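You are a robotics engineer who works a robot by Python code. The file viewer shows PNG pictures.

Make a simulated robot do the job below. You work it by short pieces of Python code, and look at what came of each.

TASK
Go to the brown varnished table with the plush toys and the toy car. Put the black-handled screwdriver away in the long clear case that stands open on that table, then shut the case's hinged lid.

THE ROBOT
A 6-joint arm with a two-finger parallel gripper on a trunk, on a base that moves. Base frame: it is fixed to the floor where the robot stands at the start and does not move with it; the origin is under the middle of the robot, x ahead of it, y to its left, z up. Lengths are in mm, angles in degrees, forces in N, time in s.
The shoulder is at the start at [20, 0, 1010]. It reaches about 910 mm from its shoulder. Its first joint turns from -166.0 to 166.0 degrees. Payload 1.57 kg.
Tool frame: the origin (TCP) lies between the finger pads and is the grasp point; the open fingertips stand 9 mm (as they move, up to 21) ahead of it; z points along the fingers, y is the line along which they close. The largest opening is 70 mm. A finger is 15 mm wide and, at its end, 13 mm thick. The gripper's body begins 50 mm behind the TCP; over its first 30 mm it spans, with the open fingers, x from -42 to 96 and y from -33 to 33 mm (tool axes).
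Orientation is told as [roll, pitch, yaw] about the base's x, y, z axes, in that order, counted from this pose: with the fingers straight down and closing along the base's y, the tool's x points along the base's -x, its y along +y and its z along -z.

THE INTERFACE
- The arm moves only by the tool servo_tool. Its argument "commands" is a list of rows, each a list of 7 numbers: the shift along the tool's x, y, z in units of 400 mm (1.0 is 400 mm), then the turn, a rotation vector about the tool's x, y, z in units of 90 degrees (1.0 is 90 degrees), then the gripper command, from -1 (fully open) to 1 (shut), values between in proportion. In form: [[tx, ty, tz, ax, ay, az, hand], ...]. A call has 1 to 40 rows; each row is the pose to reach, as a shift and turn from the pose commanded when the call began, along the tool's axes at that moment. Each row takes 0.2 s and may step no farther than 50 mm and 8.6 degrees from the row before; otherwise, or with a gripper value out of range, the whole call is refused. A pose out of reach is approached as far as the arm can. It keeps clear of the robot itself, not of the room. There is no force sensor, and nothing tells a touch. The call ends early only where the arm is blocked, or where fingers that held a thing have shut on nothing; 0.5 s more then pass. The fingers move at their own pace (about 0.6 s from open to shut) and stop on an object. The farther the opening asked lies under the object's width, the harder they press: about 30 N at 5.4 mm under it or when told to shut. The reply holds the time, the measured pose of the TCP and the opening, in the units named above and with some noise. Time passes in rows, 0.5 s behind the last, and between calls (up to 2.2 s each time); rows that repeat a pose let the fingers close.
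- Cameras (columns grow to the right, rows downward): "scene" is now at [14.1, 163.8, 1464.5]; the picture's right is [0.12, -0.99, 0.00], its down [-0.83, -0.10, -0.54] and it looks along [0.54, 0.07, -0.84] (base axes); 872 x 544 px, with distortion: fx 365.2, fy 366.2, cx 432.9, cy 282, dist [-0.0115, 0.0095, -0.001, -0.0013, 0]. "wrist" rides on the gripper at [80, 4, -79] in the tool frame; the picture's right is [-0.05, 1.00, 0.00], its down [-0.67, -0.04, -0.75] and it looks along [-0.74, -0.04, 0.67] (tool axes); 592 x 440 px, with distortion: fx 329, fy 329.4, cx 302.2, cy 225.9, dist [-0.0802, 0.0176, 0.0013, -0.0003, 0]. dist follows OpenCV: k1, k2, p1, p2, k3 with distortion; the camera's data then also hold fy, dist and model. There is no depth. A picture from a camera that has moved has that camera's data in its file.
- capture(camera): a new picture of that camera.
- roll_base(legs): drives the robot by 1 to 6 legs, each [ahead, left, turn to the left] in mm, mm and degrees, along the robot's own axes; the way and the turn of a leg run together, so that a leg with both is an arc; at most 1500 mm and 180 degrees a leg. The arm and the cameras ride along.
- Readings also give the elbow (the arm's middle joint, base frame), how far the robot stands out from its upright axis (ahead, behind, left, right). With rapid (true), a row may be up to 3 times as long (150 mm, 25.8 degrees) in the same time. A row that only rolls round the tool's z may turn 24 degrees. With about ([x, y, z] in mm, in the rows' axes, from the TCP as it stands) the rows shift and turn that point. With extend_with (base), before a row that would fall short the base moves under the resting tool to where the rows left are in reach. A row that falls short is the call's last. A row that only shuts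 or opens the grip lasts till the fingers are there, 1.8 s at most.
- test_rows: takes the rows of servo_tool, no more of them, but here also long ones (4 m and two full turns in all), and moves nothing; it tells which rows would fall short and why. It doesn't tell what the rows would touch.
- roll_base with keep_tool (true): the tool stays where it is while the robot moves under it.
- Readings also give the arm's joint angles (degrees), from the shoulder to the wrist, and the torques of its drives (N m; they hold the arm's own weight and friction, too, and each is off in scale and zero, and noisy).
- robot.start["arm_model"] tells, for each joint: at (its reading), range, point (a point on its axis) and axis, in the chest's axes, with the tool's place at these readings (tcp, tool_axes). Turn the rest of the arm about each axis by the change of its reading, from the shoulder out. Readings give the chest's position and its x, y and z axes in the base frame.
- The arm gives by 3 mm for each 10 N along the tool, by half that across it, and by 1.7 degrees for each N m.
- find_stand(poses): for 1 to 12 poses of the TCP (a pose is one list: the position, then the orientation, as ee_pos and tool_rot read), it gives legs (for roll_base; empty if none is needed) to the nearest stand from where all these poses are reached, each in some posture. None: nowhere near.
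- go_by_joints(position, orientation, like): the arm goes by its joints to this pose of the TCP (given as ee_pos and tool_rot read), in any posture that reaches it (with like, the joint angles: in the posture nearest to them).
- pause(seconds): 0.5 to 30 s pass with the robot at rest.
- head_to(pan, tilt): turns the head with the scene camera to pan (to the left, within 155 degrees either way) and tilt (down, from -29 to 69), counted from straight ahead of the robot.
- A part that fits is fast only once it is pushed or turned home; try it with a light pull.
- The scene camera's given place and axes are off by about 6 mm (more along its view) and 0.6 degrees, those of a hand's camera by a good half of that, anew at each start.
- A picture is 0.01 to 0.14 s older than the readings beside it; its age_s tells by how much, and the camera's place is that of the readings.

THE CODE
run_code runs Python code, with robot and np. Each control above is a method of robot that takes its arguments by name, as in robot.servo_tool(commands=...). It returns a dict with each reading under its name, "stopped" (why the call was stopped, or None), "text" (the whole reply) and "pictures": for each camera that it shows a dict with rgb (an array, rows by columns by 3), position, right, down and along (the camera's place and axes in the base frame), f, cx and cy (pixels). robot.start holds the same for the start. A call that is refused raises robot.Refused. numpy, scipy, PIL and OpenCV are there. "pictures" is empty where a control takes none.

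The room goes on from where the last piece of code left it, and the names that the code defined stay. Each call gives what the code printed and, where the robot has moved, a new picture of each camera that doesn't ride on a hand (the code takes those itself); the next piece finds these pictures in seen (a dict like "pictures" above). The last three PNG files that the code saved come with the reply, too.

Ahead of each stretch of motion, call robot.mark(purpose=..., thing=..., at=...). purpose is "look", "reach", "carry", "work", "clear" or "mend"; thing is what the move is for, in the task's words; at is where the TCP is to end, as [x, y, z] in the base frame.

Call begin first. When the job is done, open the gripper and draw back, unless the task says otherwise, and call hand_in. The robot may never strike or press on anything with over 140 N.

Request:
begin()

```text
The code runs in /workdir/runs/start0.
time_s: 0.0
ee_pos: [429.6, -35.2, 1026.2]
tool_rot: [-0.1, 0.1, 0.0]
finger_gap: 69.7
joint angles: [4.9, 6.9, 0.0, 113.0, 0.0, 60.0, -4.9]
joint torques: [-0.51, -12.79, 0.79, -6.93, 0.07, -0.03, 0.19]
elbow: [102.0, -7.7, 1365.9]
robot x, y, heading: [-2.0, 3.3, -0.1]
stands out: [476.0, 325.0, 285.0, 285.0]
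chest position: [0.7, 0.5, 1009.2]
chest axes: [[1.0, 0.0, -0.001], [0.0, 1.0, -0.0006], [0.001, 0.0006, 1.0]]
head pan, tilt: [7.2, 56.9]
at 0 s; pictures: scene
```

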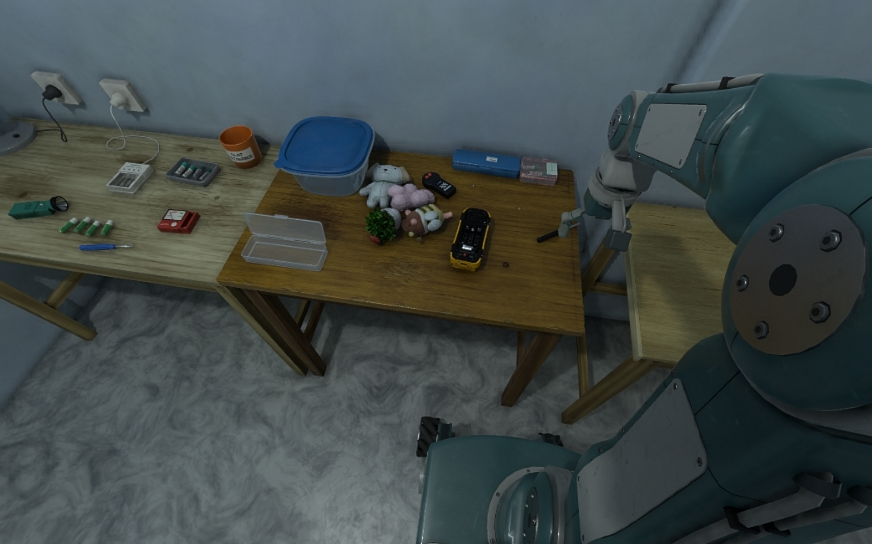

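```python
import cv2, json
from PIL import Image
print(robot.start.keys())
print({k:v for k,v in robot.start.items() if k not in ('pictures',)})
s=robot.capture(camera='scene'); w=robot.capture(camera='wrist')
P=s['pictures']['scene']; W=w['pictures']['wrist']
print({k:v for k,v in P.items() if k!='rgb'})
print({k:v for k,v in W.items() if k!='rgb'})
def crop(p,box,sc,name):
    im=Image.fromarray(p['rgb']).crop(box); im=im.resize((int(im.width*sc),int(im.height*sc)),Image.BICUBIC); im.save(name)
crop(P,(200,100,620,350),3.5,'a.png')
crop(W,(0,0,592,440),2,'b.png')
```

```text
dict_keys(['stopped', 'text', 'time_s', 'ee_pos', 'tool_rot', 'finger_gap', 'joint angles', 'joint torques', 'elbow', 'robot x, y, heading', 'stands out', 'chest position', 'chest axes', 'head pan, tilt', 'pictures', 'arm_model'])
{'stopped': None, 'text': 'time_s: 0.0\nee_pos: [429.6, -35.2, 1026.2]\ntool_rot: [-0.1, 0.1, 0.0]\nfinger_gap: 69.7\njoint angles: [4.9, 6.9, 0.0, 113.0, 0.0, 60.0, -4.9]\njoint torques: [-0.51, -12.79, 0.79, -6.93, 0.07, -0.03, 0.19]\nelbow: [102.0, -7.7, 1365.9]\nrobot x, y, heading: [-2.0, 3.3, -0.1]\nstands out: [476.0, 325.0, 285.0, 285.0]\nchest position: [0.7, 0.5, 1009.2]\nchest axes: [[1.0, 0.0, -0.001], [0.0, 1.0, -0.0006], [0.001, 0.0006, 1.0]]\nhead pan, tilt: [7.2, 56.9]', 'time_s': 0.0, 'ee_pos': [429.6, -35.2, 1026.2], 'tool_rot': [-0.1, 0.1, 0.0], 'finger_gap': 69.7, 'joint angles': [4.9, 6.9, 0.0, 113.0, 0.0, 60.0, -4.9], 'joint torques': [-0.51, -12.79, 0.79, -6.93, 0.07, -0.03, 0.19], 'elbow': [102.0, -7.7, 1365.9], 'robot x, y, heading': [-2.0, 3.3, -0.1], 'stands out': [476.0, 325.0, 285.0, 285.0], 'chest position': [0.7, 0.5, 1009.2], 'chest axes': [[1.0, 0.0, -0.001], [0.0, 1.0, -0.0006], [0.001, 0.0006, 1.0]], 'head pan, tilt': [7.2, 56.9], 'arm_model':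 {'at': [4.93, 6.92, 0.0, 113.04, -0.04, 60.04, -4.9], 'range': [[-164.0, 164.0], [-84.0, 118.0], [0.0, 0.0], [2.0, 147.0], [-164.0, 164.0], [-115.0, 115.0], [-172.0, 172.0]], 'point': [[19.2, -0.5, -166.4], [19.0, -0.6, 1.1], [31.9, -1.8, 109.0], [99.7, -7.8, 356.2], [217.5, -18.0, 332.0], [427.7, -36.0, 210.7], [427.7, -36.0, 140.7]], 'axis': [[0.001, 0.0006, -1.0], [0.086, 0.9963, 0.0007], [0.0, 0.0, 0.0], [0.086, 0.9963, 0.0007], [0.8637, -0.0742, -0.4985], [0.0856, 0.9963, 0.0], [0.001, -0.0001, -1.0]], 'slides': [False, False, False, False, False, False, False], 'tcp': [427.9, -36.0, 19.6], 'tool_axes': [[-1.0, 0.0002, -0.001], [0.0002, 1.0, -0.0001], [0.001, -0.0001, -1.0]]}}
{'position': array([  14.1,  163.8, 1464.5]), 'right': array([ 1.247e-01, -9.922e-01,  5.000e-04]), 'down': array([-0.832 , -0.1049, -0.5447]), 'along': array([ 0.5405,  0.0675, -0.8386]), 'f': 365.2, 'cx': 432.9, 'cy': 282.0, 'fy': 366.2, 'dist': array([-0.0115,  0.0095, -0.001 , -0.0013,  0.    ]), 'model': 'radial', 'age_s': 0.054}
{'position': array([ 350.1,  -29.3, 1106.2]), 'right': array([ 0.0526,  0.9986, -0.0017]), 'down': array([ 0.667 , -0.0339,  0.7443]), 'along': array([ 0.7432, -0.0403, -0.6678]), 'f': 329.0, 'cx': 302.2, 'cy': 225.9, 'fy': 329.4, 'dist': array([-0.0802,  0.0176,  0.0013, -0.0003,  0.    ]), 'model': 'radial', 'age_s': 0.047}
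at 0 s; pictures: a.png, b.png
```

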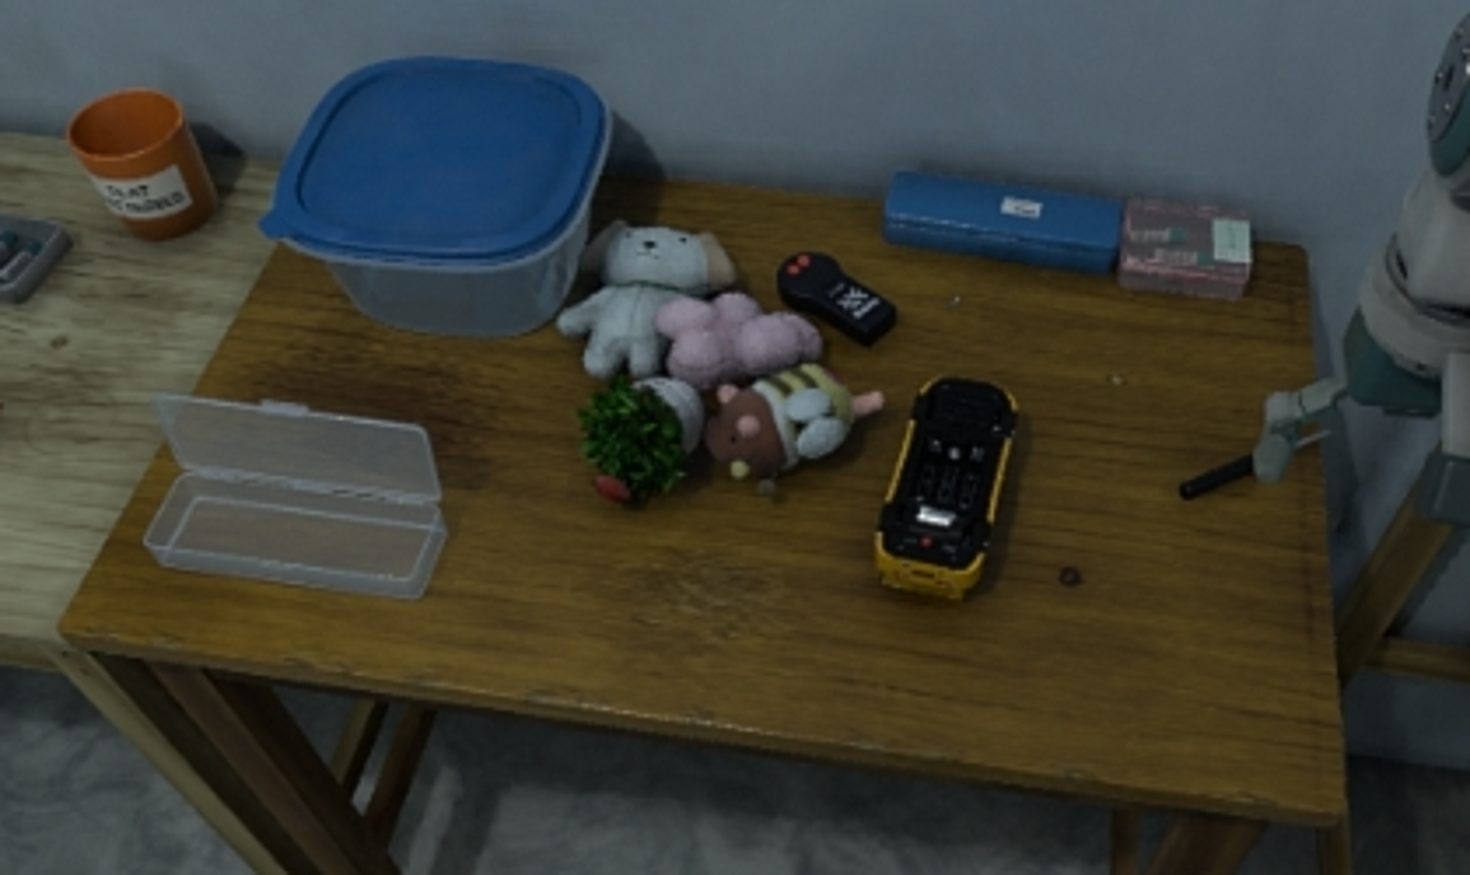

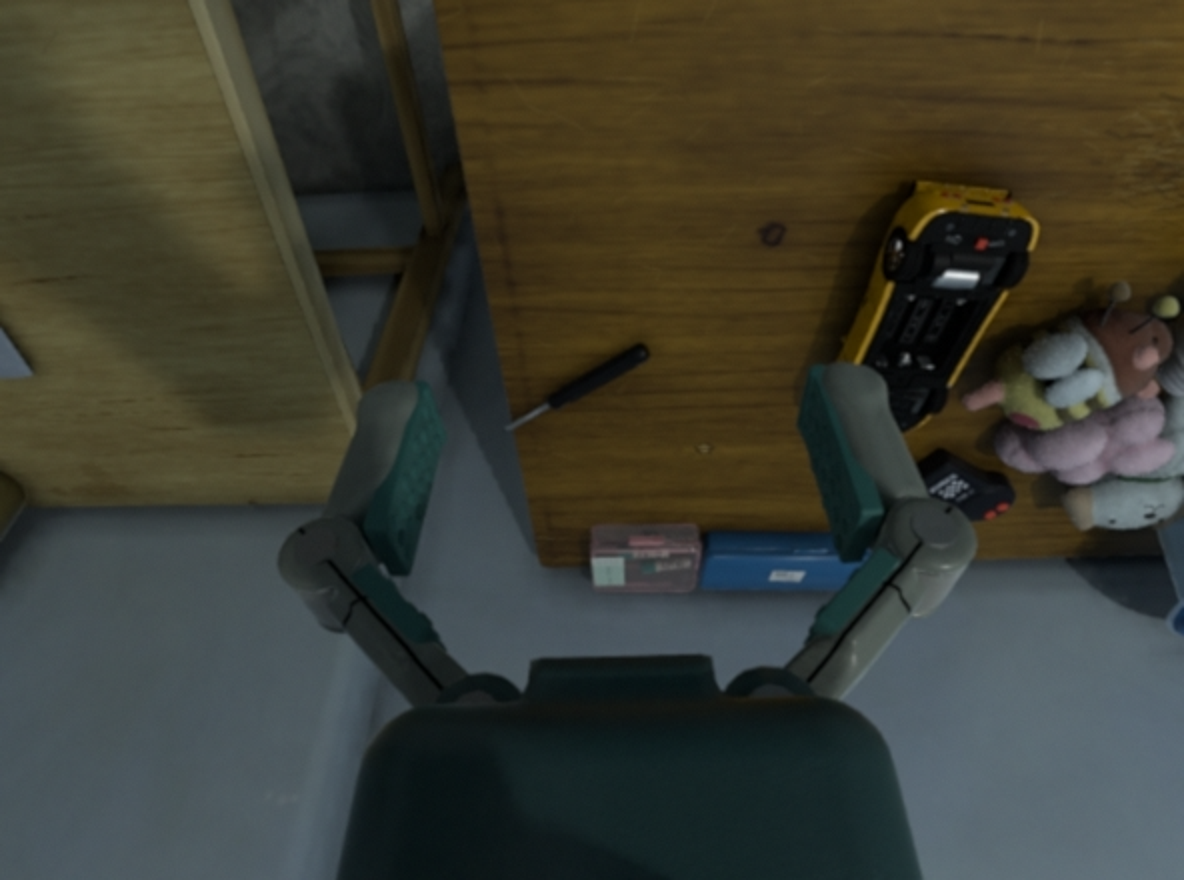

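```python
from scipy.spatial.transform import Rotation as Rot
def Kof(p): return np.array([[p['f'],0,p['cx']],[0,p['fy'],p['cy']],[0,0,1.]])
def ray(p,uv):
    x,y=cv2.undistortPointsIter(np.array([[uv]],float),Kof(p),np.array(p['dist'],float),None,None,(3,50,1e-9))[0,0]
    d=x*np.array(p['right'])+y*np.array(p['down'])+np.array(p['along']); return np.array(p['position'],float),d/np.linalg.norm(d)
def onz(p,uv,z):
    o,d=ray(p,uv); return o+d*(z-o[2])/d[2]
def tri(*obs):
    A=np.zeros((3,3));b=np.zeros(3);rs=[ray(p,uv) for p,uv in obs]
    for o,d in rs:
        M=np.eye(3)-np.outer(d,d);A+=M;b+=M@o
    X=np.linalg.solve(A,b)
    return X.round(1),[round(float(np.linalg.norm(np.cross(X-o,d))),1) for o,d in rs]
def proj(p,X):
    X=np.atleast_2d(np.array(X,float))-np.array(p['position'])
    C=np.stack([X@np.array(p['right']),X@np.array(p['down']),X@np.array(p['along'])],1)
    return cv2.projectPoints(C,np.zeros(3),np.zeros(3),Kof(p),np.array(p['dist'],float))[0][:,0]
def crop(p,box,sc,name,gain=1.0,grid=10):
    im=Image.fromarray(np.clip(p['rgb'].astype(float)*gain,0,255).astype(np.uint8)).crop(box); im=im.resize((int(im.width*sc),int(im.height*sc)),Image.BICUBIC)
    a=np.array(im)
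    if grid:
        for u in range(int(np.ceil(box[0]/grid))*grid,box[2],grid):
            x=int((u-box[0]+.5)*sc); cv2.line(a,(x,0),(x,8),(255,255,0),1); cv2.putText(a,str(u),(x-12,20),0,0.4,(255,255,0),1)
        for v in range(int(np.ceil(box[1]/grid))*grid,box[3],grid):
            y=int((v-box[1]+.5)*sc); cv2.line(a,(0,y),(8,y),(255,255,0),1); cv2.putText(a,str(v),(10,y+4),0,0.4,(255,255,0),1)
    Image.fromarray(a).save(name)
A=lambda x,y:(200+x/3.5-.5,100+y/3.5-.5)
B=lambda x,y:(x/2-.5,y/2-.5)
for n,a,b in [('butt',(1184,492),(647,350)),('tip',(1329,434),(507,429)),('knot',(1070,576),(772,234)),('knot2',(1117,379),(703,449)),('corner',(1304,247),(542,567)),('red',(926,542),(982,244))]:
    print(n,tri((P,A(*a)),(W,B(*b))))
P0,W0=P,W
crop(P,(230,200,340,285),12,'a.png',1.5)
crop(W,(240,160,340,230),12,'b.png',1.8)
crop(P,(520,200,600,260),12,'c.png',1.8)
```

```text
butt (array([611.9, -18.1, 780. ]), [4.1, 4.1])
tip (array([ 627.1, -102.5,  832. ]), [2.8, 2.8])
knot (array([549.5,  56.2, 753.7]), [4.1, 4.1])
knot2 (array([722.1,  25.1, 769.1]), [1.8, 1.8])
corner (array([ 864.9, -117. ,  784.1]), [2.8, 2.8])
red (array([531.2, 156.9, 799.9]), [4.4, 4.4])
at 0 s; pictures: a.png, b.png, c.png
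```

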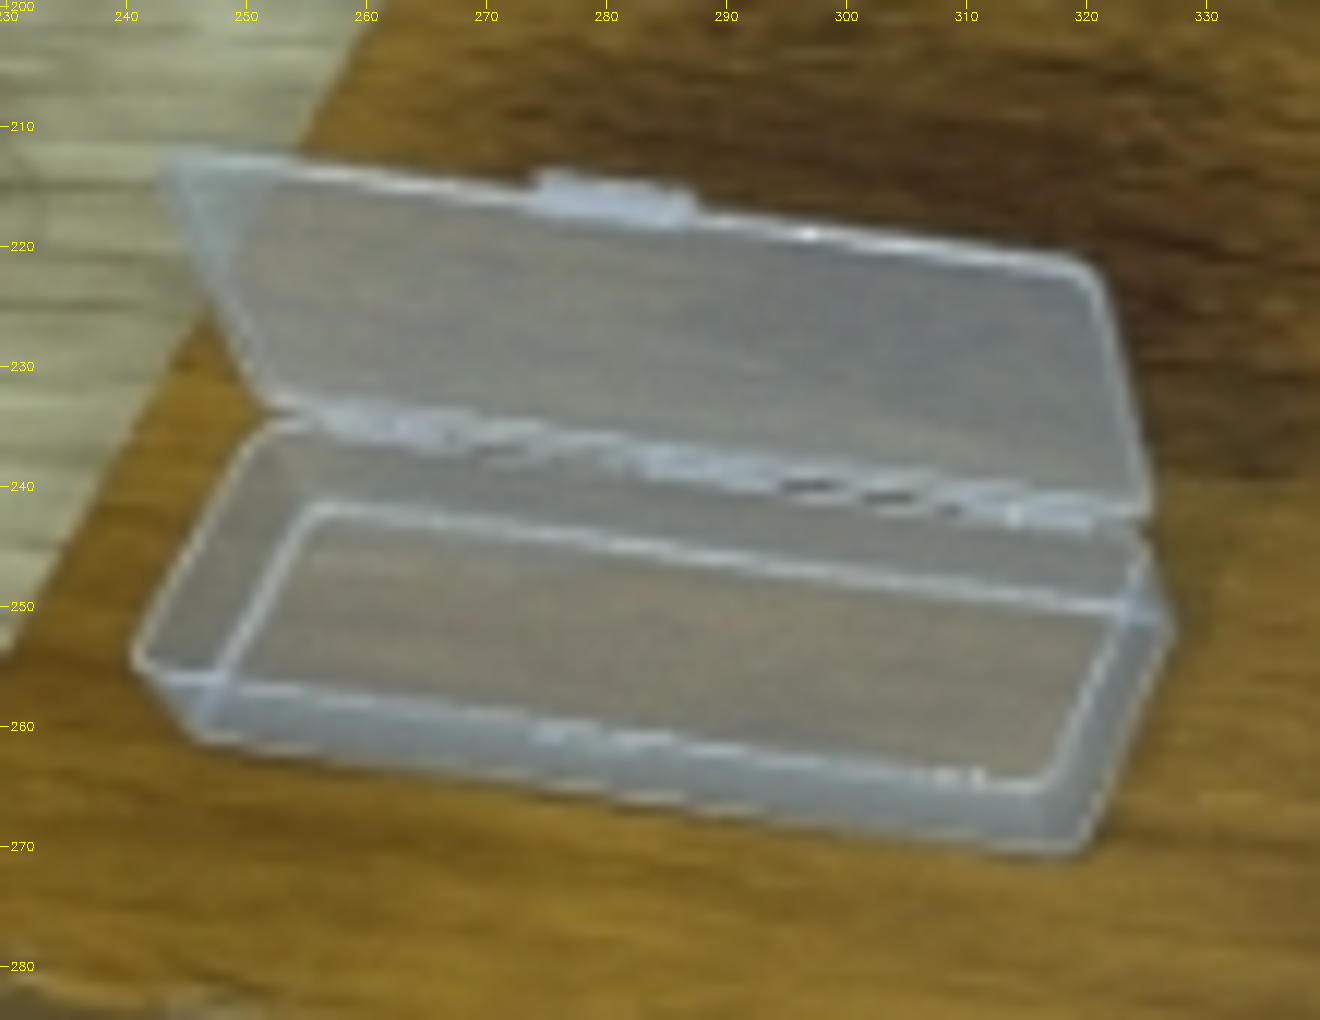

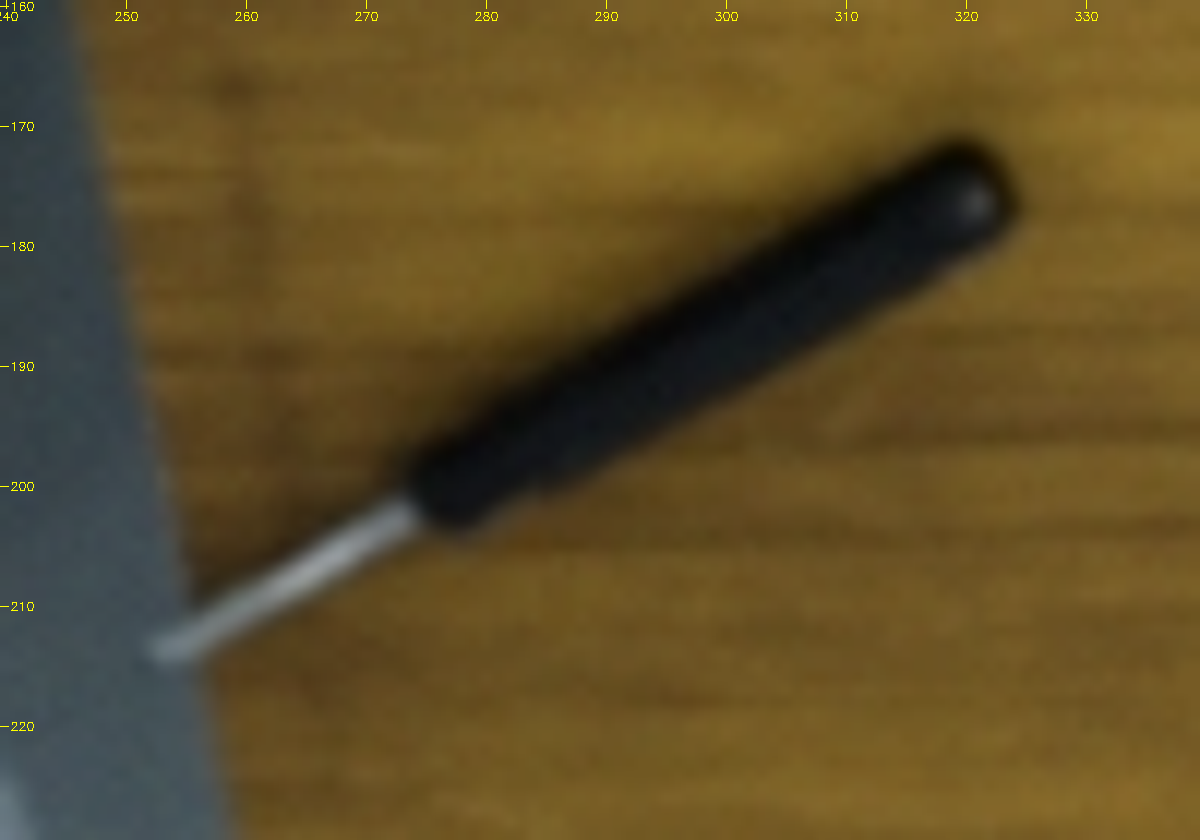

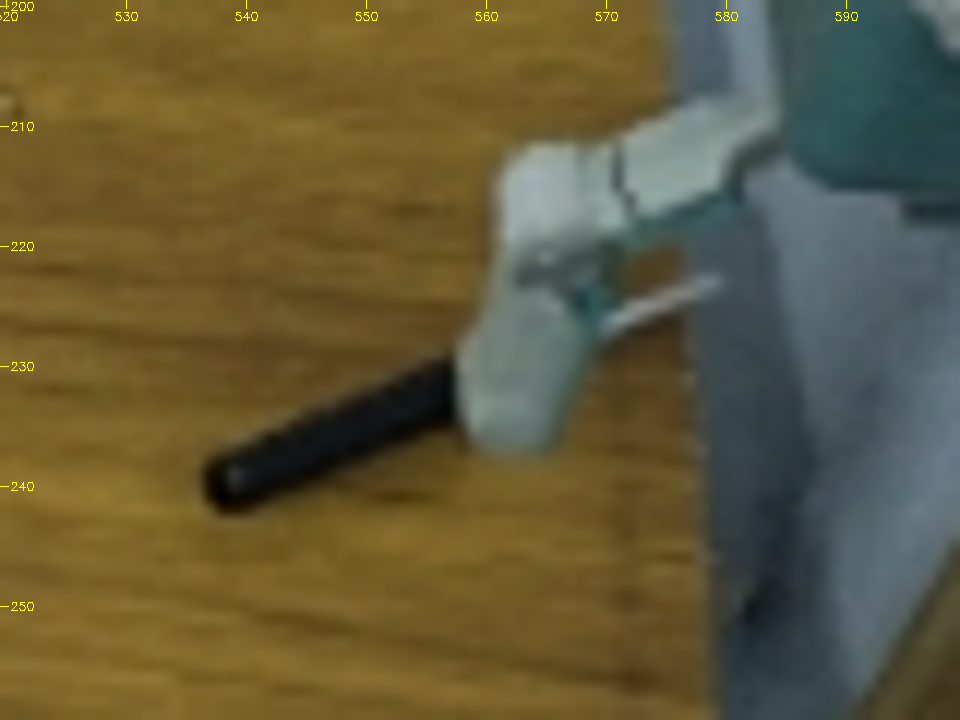

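```python
for z in (730,750,770):
    print('z',z)
    for n,a,b in [('butt',(537,240.3),(323.5,174.5)),('tip',(579.5,223),(252,214)),('knot',A(1070,576),B(772,234)),('knot2',A(1117,379),B(703,449)),('corner',A(1304,247),B(542,567))]:
        print(n,onz(P,a,z+(5 if n in('butt','tip') else 0)).round(0),onz(W,b,z+(5 if n in('butt','tip') else 0)).round(0))
    for n,a in [('case floor FL',(245.5,261)),('FR',(320,270.5)),('BR',(327.5,250.5)),('BL',(255.5,241.5)),('table FL',A(60,628)),('table FR',A(1343,815))]:
        print(n,onz(P,a,z).round(0))
for n,a in [('legR',(508,405)),('legL',(320,375))]: print(n,onz(P,a,0).round(0))
crop(P,(200,260,620,460),3.5,'a.png',1.8,20)
```

```text
z 730
butt [645. -28. 735.] [654. -15. 735.]
tip [ 719. -143.  735.] [ 730. -132.  735.]
knot [562.  52. 730.] [568.  64. 730.]
knot2 [759.  18. 730.] [768.  31. 730.]
corner [ 936. -142.  730.] [ 947. -129.  730.]
case floor FL [491. 694. 730.]
FR [486. 501. 730.]
BR [548. 500. 730.]
BL [553. 693. 730.]
table FL [431. 741. 730.]
table FR [ 398. -123.  730.]
z 750
butt [627. -23. 755.] [638. -16. 755.]
tip [ 699. -134.  755.] [ 710. -126.  755.]
knot [547.  55. 750.] [556.  59. 750.]
knot2 [739.  22. 750.] [746.  28. 750.]
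corner [ 911. -134.  750.] [ 915. -124.  750.]
case floor FL [478. 679. 750.]
FR [473. 492. 750.]
BR [534. 491. 750.]
BL [539. 679. 750.]
table FL [419. 726. 750.]
table FR [ 387. -115.  750.]
z 770
butt [610. -17. 775.] [621. -17. 775.]
tip [ 680. -126.  775.] [ 689. -121.  775.]
knot [532.  58. 770.] [545.  54. 770.]
knot2 [719.  26. 770.] [724.  25. 770.]
corner [ 886. -126.  770.] [ 883. -118.  770.]
case floor FL [465. 665. 770.]
FR [460. 483. 770.]
BR [519. 482. 770.]
BL [524. 664. 770.]
table FL [408. 710. 770.]
table FR [ 377. -108.  770.]
legR [424. -84.   0.]
legL [449. 685.   0.]
at 0 s; pictures: a.png
```

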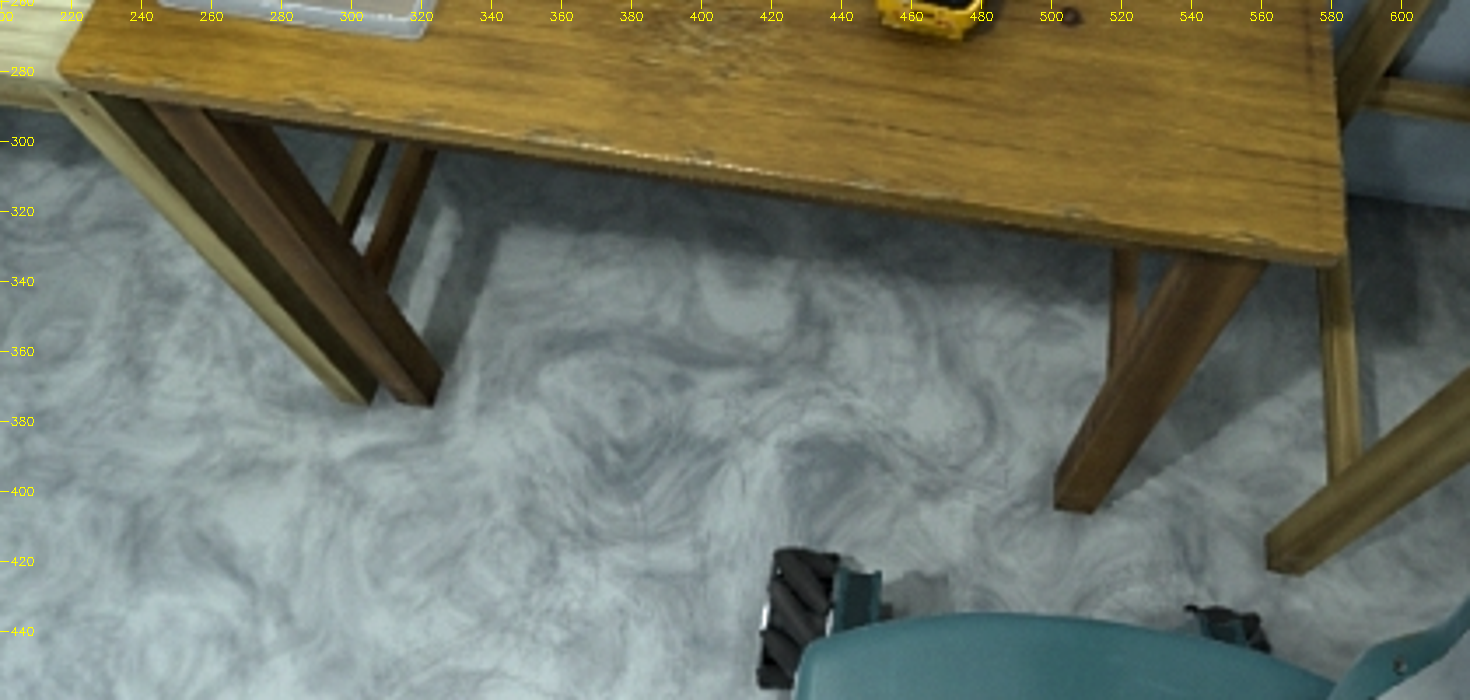

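```python
from scipy.spatial.transform import Slerp
R0=np.diag([-1.,1,-1])
def Rm(rpy): return Rot.from_euler('xyz',rpy,degrees=True).as_matrix()@R0
def rpy(R): return Rot.from_matrix(R@R0.T).as_euler('xyz',degrees=True)
def hand(g): return float(np.clip(1-g/35.,-1,1))
S={'p':np.array(robot.start['ee_pos'],float),'R':Rm([0,0,0]),'g':70.}
def show(r):
    print({k:r[k] for k in ('stopped','time_s','ee_pos','tool_rot','finger_gap','joint angles','joint torques','robot x, y, heading') if k in r})
def torows(poses):
    rows=[]
    for p,R,g in poses:
        t=S['R'].T@(np.array(p)-S['p'])/400; a=Rot.from_matrix(S['R'].T@R).as_rotvec(degrees=True)/90
        rows.append([*map(float,t),*map(float,a),hand(g)])
    return rows
def line(p,R=None,g=None,step=35,astep=7,frm=None,ease=True,n=None):
    p0,Ra,g0=frm or (S['p'],S['R'],S['g'])
    p=np.array(p,float); R=Ra if R is None else R; g=g0 if g is None else g
    ang=np.degrees(Rot.from_matrix(Ra.T@R).magnitude())
    k=1.2 if ease else 1
    n=n or max(1,int(np.ceil(k*max(np.linalg.norm(p-p0)/step,ang/astep))))
    sl=Slerp([0,1],Rot.from_matrix([Ra,R])); out=[]
    for i in range(1,n+1):
        u=i/n; s=(0.6*u+0.4*(3*u*u-2*u**3)) if ease else u; s=min(s,1.)
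        out.append((p0+(p-p0)*s,sl(s).as_matrix(),g0+(g-g0)*s))
    return out
def run(poses,**kw):
    r=robot.servo_tool(commands=torows(poses),**kw)
    S['p'],S['R'],S['g']=np.array(poses[-1][0],float),poses[-1][1],poses[-1][2]
    show(r); print('cmd',S['p'].round(1),rpy(S['R']).round(1),S['g'])
    if r['stopped']: print(r['text'])
    return r
def cap(c): 
    r=robot.capture(camera=c); p=r['pictures'][c]; return p
ps=line([666,-64,835],Rm([0,0,-56.5]),40)
print(robot.test_rows(commands=torows(ps+line([666,-64,765],frm=ps[-1])))['text'])
robot.mark(purpose='reach',thing='black-handled screwdriver',at=[666,-64,775])
r=run(ps)
W1=cap('wrist'); P1=cap('scene')
crop(W1,(0,0,592,440),2.2,'a.png',1.6,50)
crop(P1,(480,140,660,280),6,'b.png',1.6,20)
```

```text
every row is in reach
{'stopped': None, 'time_s': 2.8, 'ee_pos': [666.2, -64.1, 836.8], 'tool_rot': [-0.1, -0.1, -56.6], 'finger_gap': 41.6, 'joint angles': [5.7, 56.0, 0.0, 65.1, 0.0, 58.9, 51.0], 'joint torques': [-0.72, -24.21, 1.01, -7.3, -0.05, -0.07, 0.23], 'robot x, y, heading': [-2.0, 3.3, -0.1]}
cmd [666. -64. 835.] [  0.    0.  -56.5] 40.0
at 3 s; pictures: scene, a.png, b.png
```

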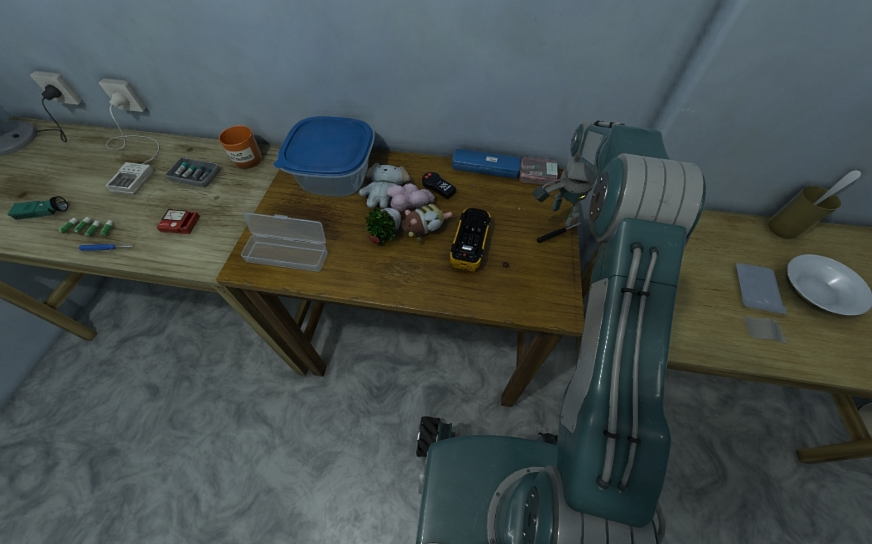

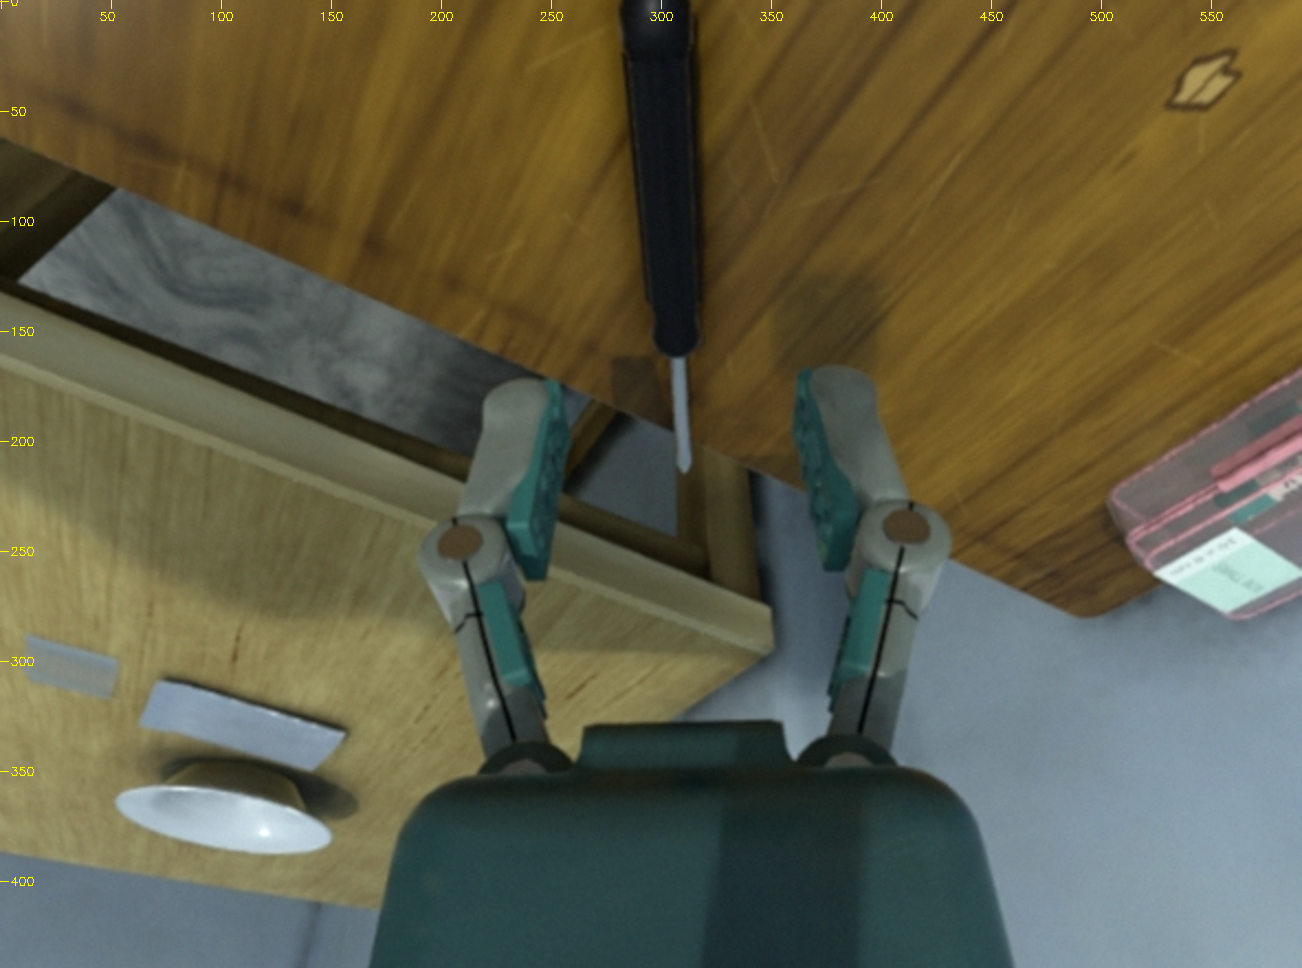

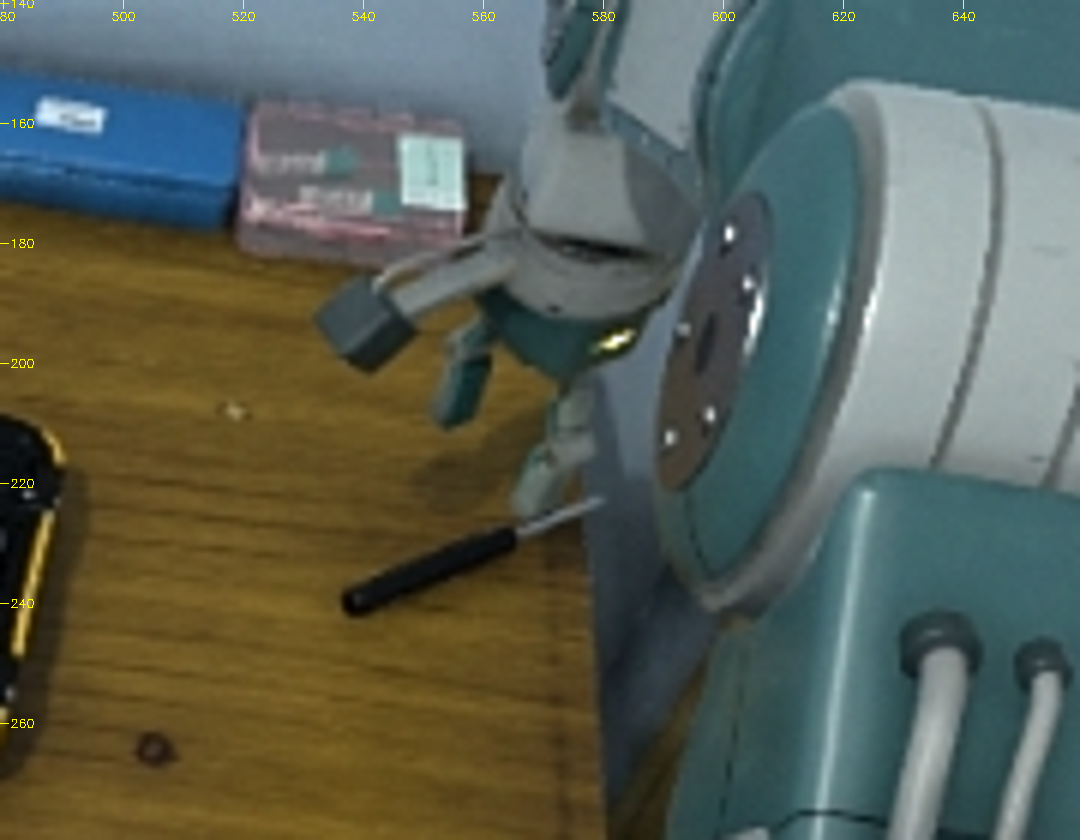

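```python
C=lambda x,y:(x/2.2-.5,y/2.2-.5)
for n,a,b,c in [('tip',(579.5,223),(252,214),C(685,473)),('neck',(565,228.7),(274,202),C(678,356)),('knot2',(518.5,208),B(703,449),C(1203,80)),('corner',A(1306,245),B(541,568),C(1084,622))]:
    print(n,'WW',tri((W0,b),(W1,c)),'PW',tri((P0,a),(W1,c)),'all',tri((P0,a),(W0,b),(W1,c)))
# plane sweep on table texture
def rect(p,z,xr,yr,res=1.0):
    xs=np.arange(xr[1],xr[0],-res); ys=np.arange(yr[1],yr[0],-res)
    X,Y=np.meshgrid(xs,ys,indexing='ij'); uv=proj(p,np.stack([X.ravel(),Y.ravel(),np.full(X.size,z)],1)).reshape(X.shape+(2,)).astype(np.float32)
    return cv2.remap(p['rgb'],uv[...,0],uv[...,1],cv2.INTER_CUBIC)
for z in (755,760,765,770):
    print(z,[onz(W1,c,z).round(1) for c in (C(685,473),C(678,356),C(659,58),C(624,60),C(694,56))])
im=np.hstack([rect(p,760,(600,780),(-150,50),0.4) for p in (W0,W1,P1)])
Image.fromarray(np.clip(im*1.7,0,255).astype(np.uint8)).save('a.png')
```

```text
tip WW (array([ 709.4, -127.1,  759.4]), [3.3, 3.3]) PW (array([ 720.1, -144.1,  738.9]), [4.2, 4.2]) all (array([ 710.9, -132.6,  752.2]), [7.6, 5.8, 5.3])
neck WW (array([685.7, -90.9, 758.6]), [2.9, 2.9]) PW (array([ 694.9, -104.7,  736.5]), [3.0, 3.0]) all (array([686.9, -95. , 751. ]), [6.8, 5.5, 4.4])
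knot2 WW (array([757.7,  27. , 739.9]), [2.7, 2.7]) PW (array([754.7,  21.9, 738.6]), [4.3, 4.3]) all (array([744.2,  24.2, 750.9]), [5.5, 3.7, 4.7])
corner WW (array([ 900.7, -122.2,  760. ]), [0.2, 0.2]) PW (array([ 924.8, -136.7,  743.8]), [3.1, 3.1]) all (array([ 901.8, -125.7,  759.4]), [5.9, 3.3, 2.7])
755 [array([ 715. , -134.5,  755. ]), array([689.3, -96.1, 755. ]), array([647.6, -33.9, 755. ]), array([641.7, -37.8, 755. ]), array([653.5, -30. , 755. ])]
760 [array([ 712.2, -130.1,  760. ]), array([687.3, -92.9, 760. ]), array([646.9, -32.7, 760. ]), array([641.1, -36.4, 760. ]), array([652.6, -28.9, 760. ])]
765 [array([ 709.4, -125.7,  765. ]), array([685.3, -89.7, 765. ]), array([646.2, -31.4, 765. ]), array([640.6, -35. , 765. ]), array([651.7, -27.7, 765. ])]
770 [array([ 706.6, -121.3,  770. ]), array([683.3, -86.5, 770. ]), array([645.5, -30.1, 770. ]), array([640.1, -33.6, 770. ]), array([650.8, -26.6, 770. ])]
at 3 s; pictures: a.png
```

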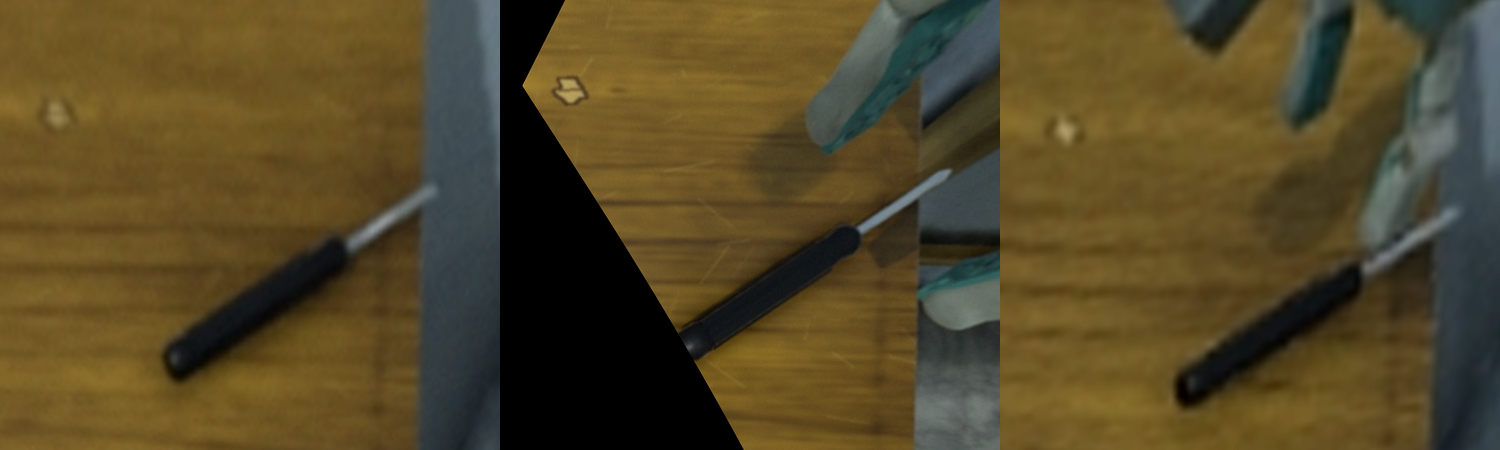

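```python
from scipy.optimize import least_squares
def adj(p,e):
    M=np.stack([p['right'],p['down'],p['along']],1).astype(float)
    U,_,Vt=np.linalg.svd(M); M=U@Vt
    M2=M@Rot.from_rotvec(e[3:6],degrees=True).as_matrix()
    q=dict(p); q['position']=np.array(p['position'])+M@e[:3]; q['right'],q['down'],q['along']=M2.T; return q
crop(W0,(330,205,375,240),20,'a.png',1.8,5)
crop(W0,(250,250,360,310),10,'b.png',1.8,10)
crop(W1,(180,150,440,290),5,'c.png',1.8,20)
obs={'tip':(7,[(P0,'s',(579.5,223)),(W0,'w',(252,214)),(W1,'w',C(685,473))]),
'neck':(7,[(P0,'s',(565,228.7)),(W0,'w',(274.5,201.6)),(W1,'w',C(678,349))]),
'butt':(7,[(P0,'s',(539,239.6)),(W0,'w',(319.7,175.8))]),
'knot':(0,[(P0,'s',(505.2,264.3)),(W0,'w',B(772,234))]),
'knot2':(0,[(P0,'s',(518.5,208)),(W0,'w',B(703,449)),(W1,'w',C(1203,80))]),
'corner':(0,[(P0,'s',A(1306,245)),(W0,'w',B(541,568)),(W1,'w',C(1084,622))])}
names=list(obs)
def res(x):
    e={'s':x[:6],'w':x[6:12]}; z=x[12]; r=[*(x[:3]/[4,4,7]),*(x[3:6]/.45),*(x[6:9]/[2.5,2.5,4]),*(x[9:12]/.3)]
    for i,n in enumerate(names):
        X=[x[13+2*i],x[14+2*i],z+obs[n][0]]
        for p,k,uv in obs[n][1]: r+=list((proj(adj(p,e[k]),X)[0]-uv)/(1.5 if p is W1 else 0.6))
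    return np.array(r)
x0=np.r_[np.zeros(12),750,np.concatenate([onz(P0,obs[n][1][0][2],750)[:2] for n in names])]
so=least_squares(res,x0); cov=np.linalg.inv(so.jac.T@so.jac)
print(so.x.round(2)); print(np.sqrt(np.diag(cov)).round(2)); print(so.fun.round(1))
```

```text
[ 8.2000e-01 -3.3900e+00  3.2300e+00  1.5000e-01 -9.0000e-02 -2.2000e-01
 -2.6300e+00 -1.9800e+00 -4.2000e+00 -2.5000e-01 -2.6000e-01  8.0000e-02
  7.4871e+02  7.0929e+02 -1.3239e+02  6.8366e+02 -9.3400e+01  6.3800e+02
 -2.5570e+01  5.5532e+02  5.5770e+01  7.4802e+02  2.4510e+01  9.2178e+02
 -1.3291e+02]
[3.45 3.41 5.98 0.25 0.23 0.32 1.79 2.22 2.63 0.18 0.22 0.25 3.61 1.78
 1.79 1.61 1.69 1.75 1.73 1.64 1.78 2.09 1.9  3.26 2.26]
[ 0.2 -0.8  0.5  0.3 -0.2 -0.5 -1.1 -0.8 -1.  -0.8 -0.9  0.3  0.2 -0.8
 -0.7  0.6 -0.2 -1.6  0.2 -0.4  0.1 -0.2 -0.1  0.1 -0.  -0.2 -0.  -0.1
  0.2 -0.   0.1 -0.  -0.1 -0.1  0.7  0.2 -0.4  0.2 -0.3  1.3 -0.7 -0.
  1.1  0.5]
at 3 s; pictures: a.png, b.png, c.png
```

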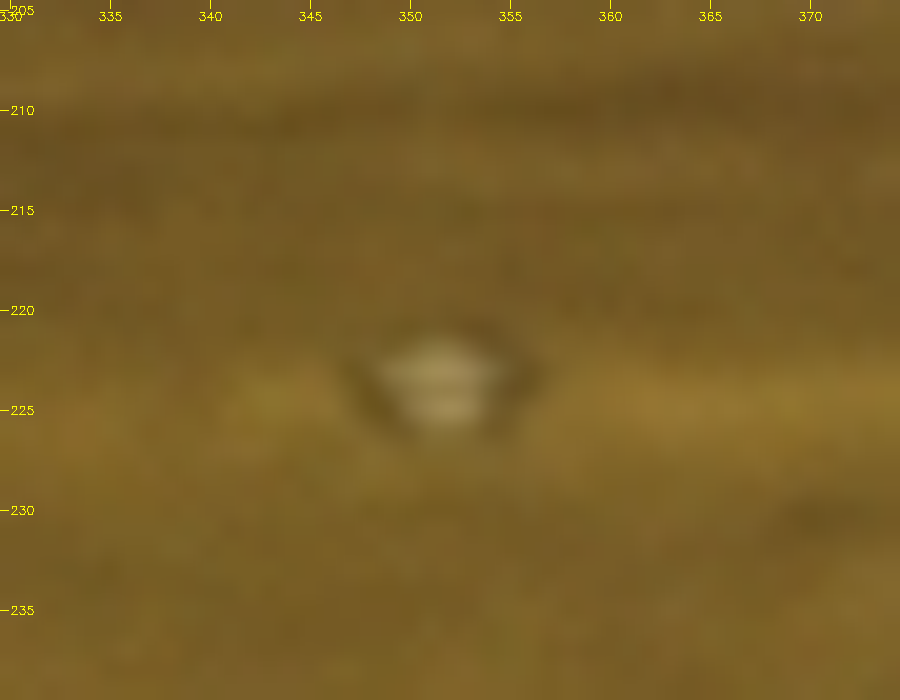

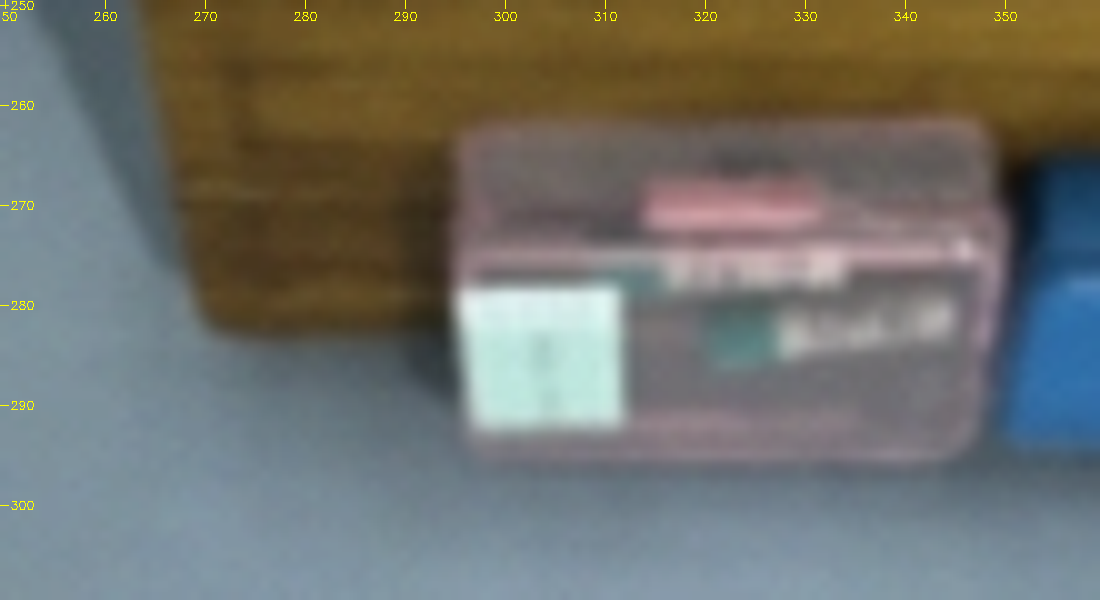

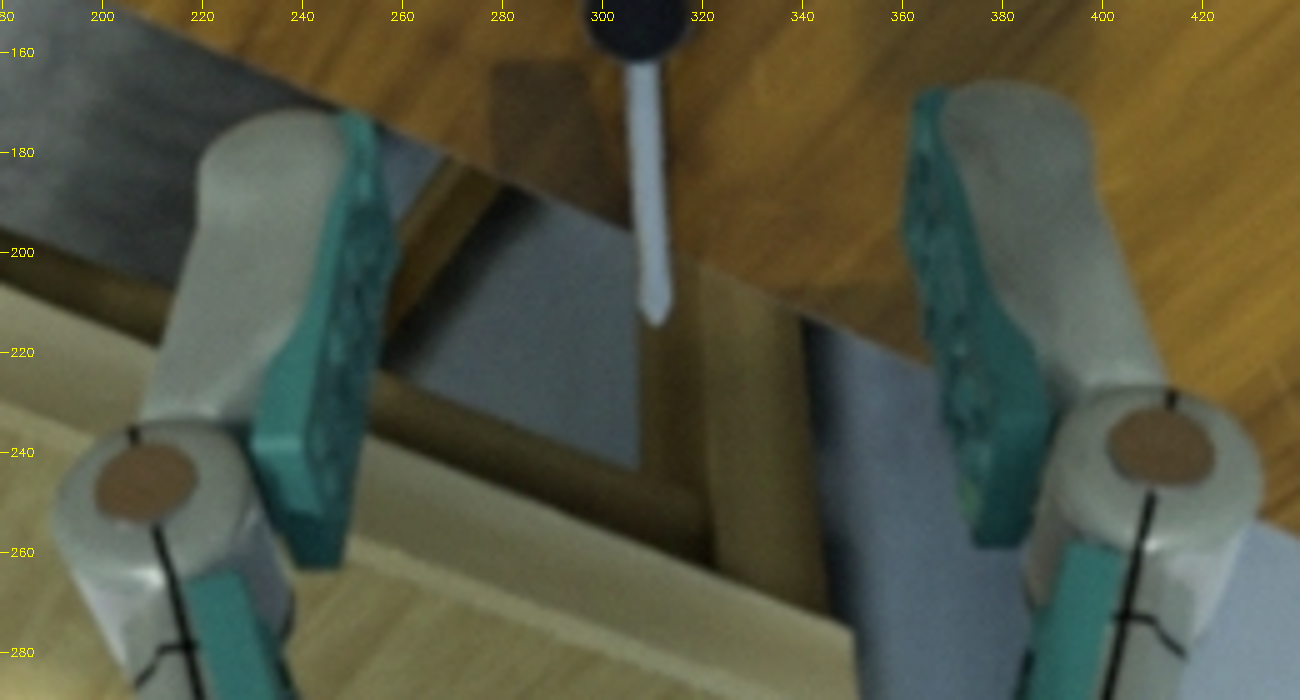

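```python
np.set_printoptions(suppress=True,linewidth=150)
crop(W0,(170,175,240,245),12,'a.png',2,10)
crop(W0,(385,170,455,240),12,'b.png',2,10)
for p,r in ((W0,robot.start),(W1,r)):
    Rt=Rm(r['tool_rot']); print(Rt.T@(p['position']-r['ee_pos']),Rt.T@p['right'],Rt.T@p['down'],Rt.T@p['along'])
for i in range(5):
    q=robot.capture(camera='wrist'); print(q['pictures']['wrist']['position'],q['pictures']['wrist']['along'],q.get('ee_pos'))
print(q['text'])
```

```text
[ 79.63950518   5.76060713 -79.87130035] [-0.05260289  0.99860129 -0.00013469] [-0.66569994 -0.03520103 -0.7454027 ] [-0.7443644  -0.03913667  0.66657118]
[ 81.4297104    4.77497956 -78.65069506] [-0.05410459  0.99852347 -0.00184832] [-0.66713185 -0.03750618 -0.74407244] [-0.743012   -0.03902692  0.66816695]
[625.4   6.7 915.3] [ 0.3761 -0.6434 -0.6668] None
[625.4   6.7 915.3] [ 0.3761 -0.6434 -0.6668] None
[625.4   6.7 915.3] [ 0.3761 -0.6434 -0.6668] None
[625.4   6.7 915.3] [ 0.3761 -0.6434 -0.6668] None
[625.4   6.7 915.3] [ 0.3761 -0.6434 -0.6668] None
taken
at 3 s; pictures: a.png, b.png
```

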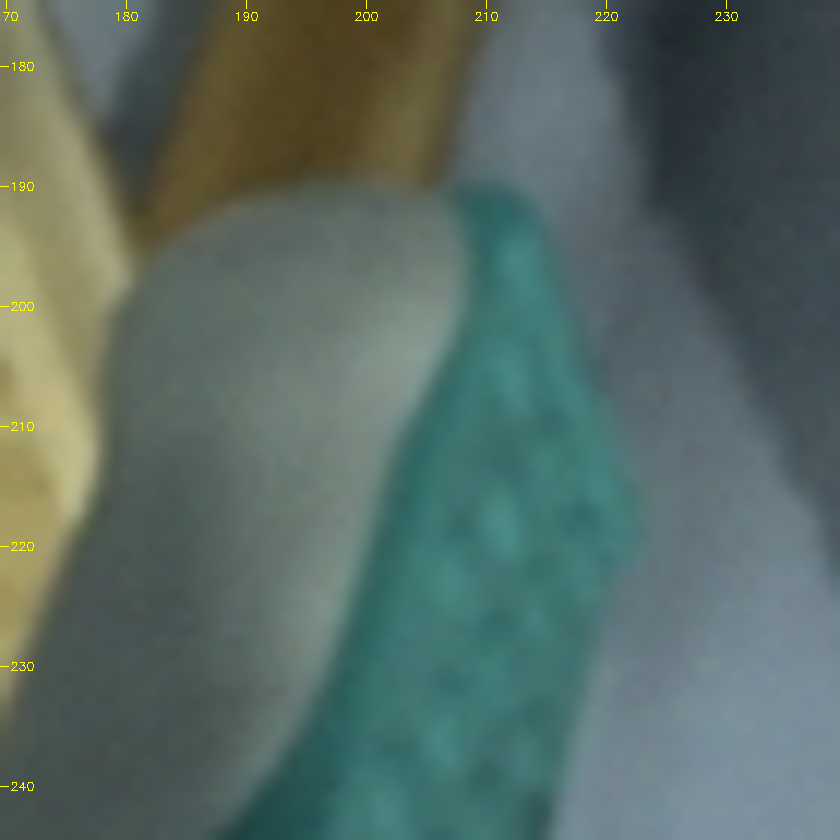

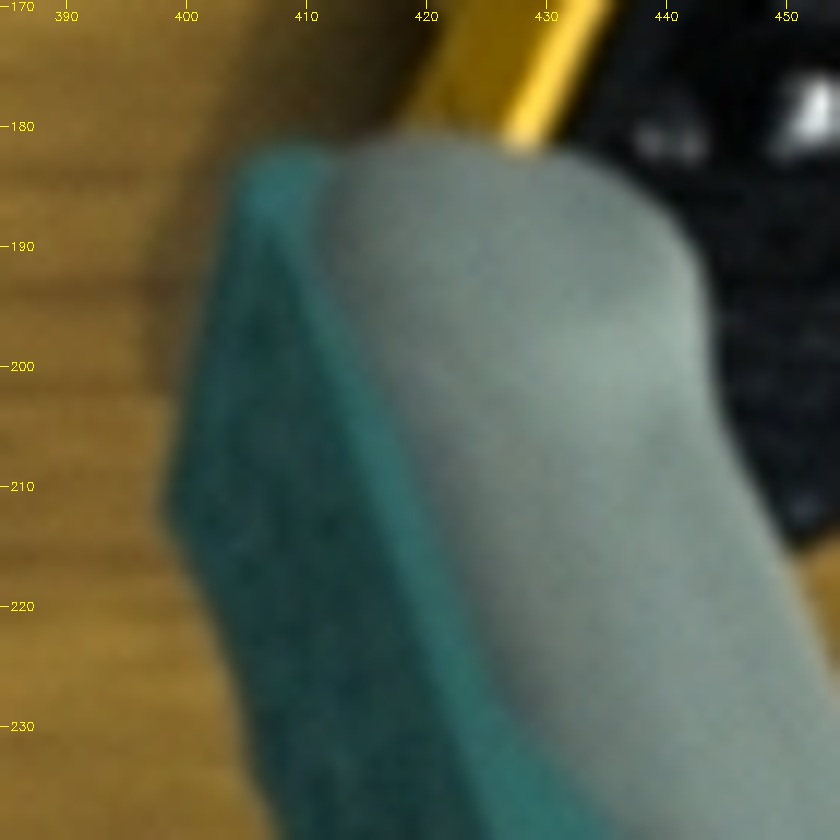

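```python
WT=dict(W0); WT.update(position=np.array([80.2,4.4,-79.2]),right=np.array([-0.0533,0.9986,-0.001]),down=np.array([-0.6664,-0.0363,-0.7447]),along=np.array([-0.7437,-0.0391,0.6674]))
fing=[((1,-1),(213.8,190.5)),((1,1),(404.2,182)),((-1,-1),(223.5,218.5)),((-1,1),(397.5,211.5))]
def fres(ew,hw,zt,gap):
    r=[(hw-7)/1,(zt-9)/.7,(gap-70)/.5]
    for (sx,sy),uv in fing: r+=list((proj(adj(WT,ew),[sx*hw,sy*gap/2,zt])[0]-uv)/1.2)
    return r
def res2(x): return np.r_[res(x[:-3]),fres(x[6:12],*x[-3:])]
so=least_squares(res2,np.r_[x0,7,9,70]); cov=np.linalg.inv(so.jac.T@so.jac)
print(so.x.round(2)); print(np.sqrt(np.diag(cov)).round(2)); print(so.fun.round(1))
ES,EW=so.x[:6],so.x[6:12]
wt=adj(WT,EW)
def onplane(p,uv,n,c):
    o,d=ray(p,uv); n=np.array(n,float); return o+d*(c-o@n)/(d@n)
hw=so.x[-3]
for uv,sx in [((254,172.5),1),((362.5,167.3),1),((259.7,197),-1),((359.7,193),-1)]: print(onplane(wt,uv,[1,0,0],sx*hw).round(1))
print([onz(adj(W1,EW),c,so.x[12]+7).round(1) for c in (C(685,473),C(678,349),C(659,58),C(624,60),C(694,56))])
```

```text
[  -0.04   -2.44    0.9     0.16   -0.17   -0.29   -2.55   -3.42   -6.2    -0.37   -0.1     0.1   748.25  709.36 -131.11  683.53  -91.98  637.57
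  -24.05  554.39   57.44  748.15   26.74  923.33 -131.31    7.58    8.96   69.74]
[3.36 3.33 5.7  0.22 0.22 0.31 0.46 0.62 1.15 0.14 0.16 0.21 2.13 1.33 1.48 1.15 1.26 1.51 1.14 1.3  1.04 1.66 0.93 2.57 1.86 0.3  0.68 0.47]
[-0.  -0.6  0.1  0.3 -0.4 -0.7 -1.  -1.4 -1.5 -1.2 -0.3  0.3  0.3 -0.7 -0.6  0.7 -0.3 -1.6  0.2 -0.3  0.3 -0.1 -0.1  0.1 -0.  -0.1 -0.  -0.   0.1
  0.2  0.1  0.1 -0.4 -0.2  0.9  0.1 -0.6  0.4 -0.3  0.9 -0.7  0.   0.9  0.2  0.6 -0.1 -0.5 -0.2 -0.2  0.2  0.2 -0.3 -0.2  0.3 -0.1]
[  7.6 -20.7  18.1]
[ 7.6 20.9 18.4]
[ -7.6 -21.   20.4]
[-7.6 21.1 20.4]
[array([ 710.9, -133.1,  755.2]), array([683.6, -91.8, 755.2]), array([642.6, -30.6, 755.2]), array([636.6, -34.5, 755.2]), array([648.5, -26.7, 755.2])]
at 3 s; pictures: none, as the robot has not moved
```

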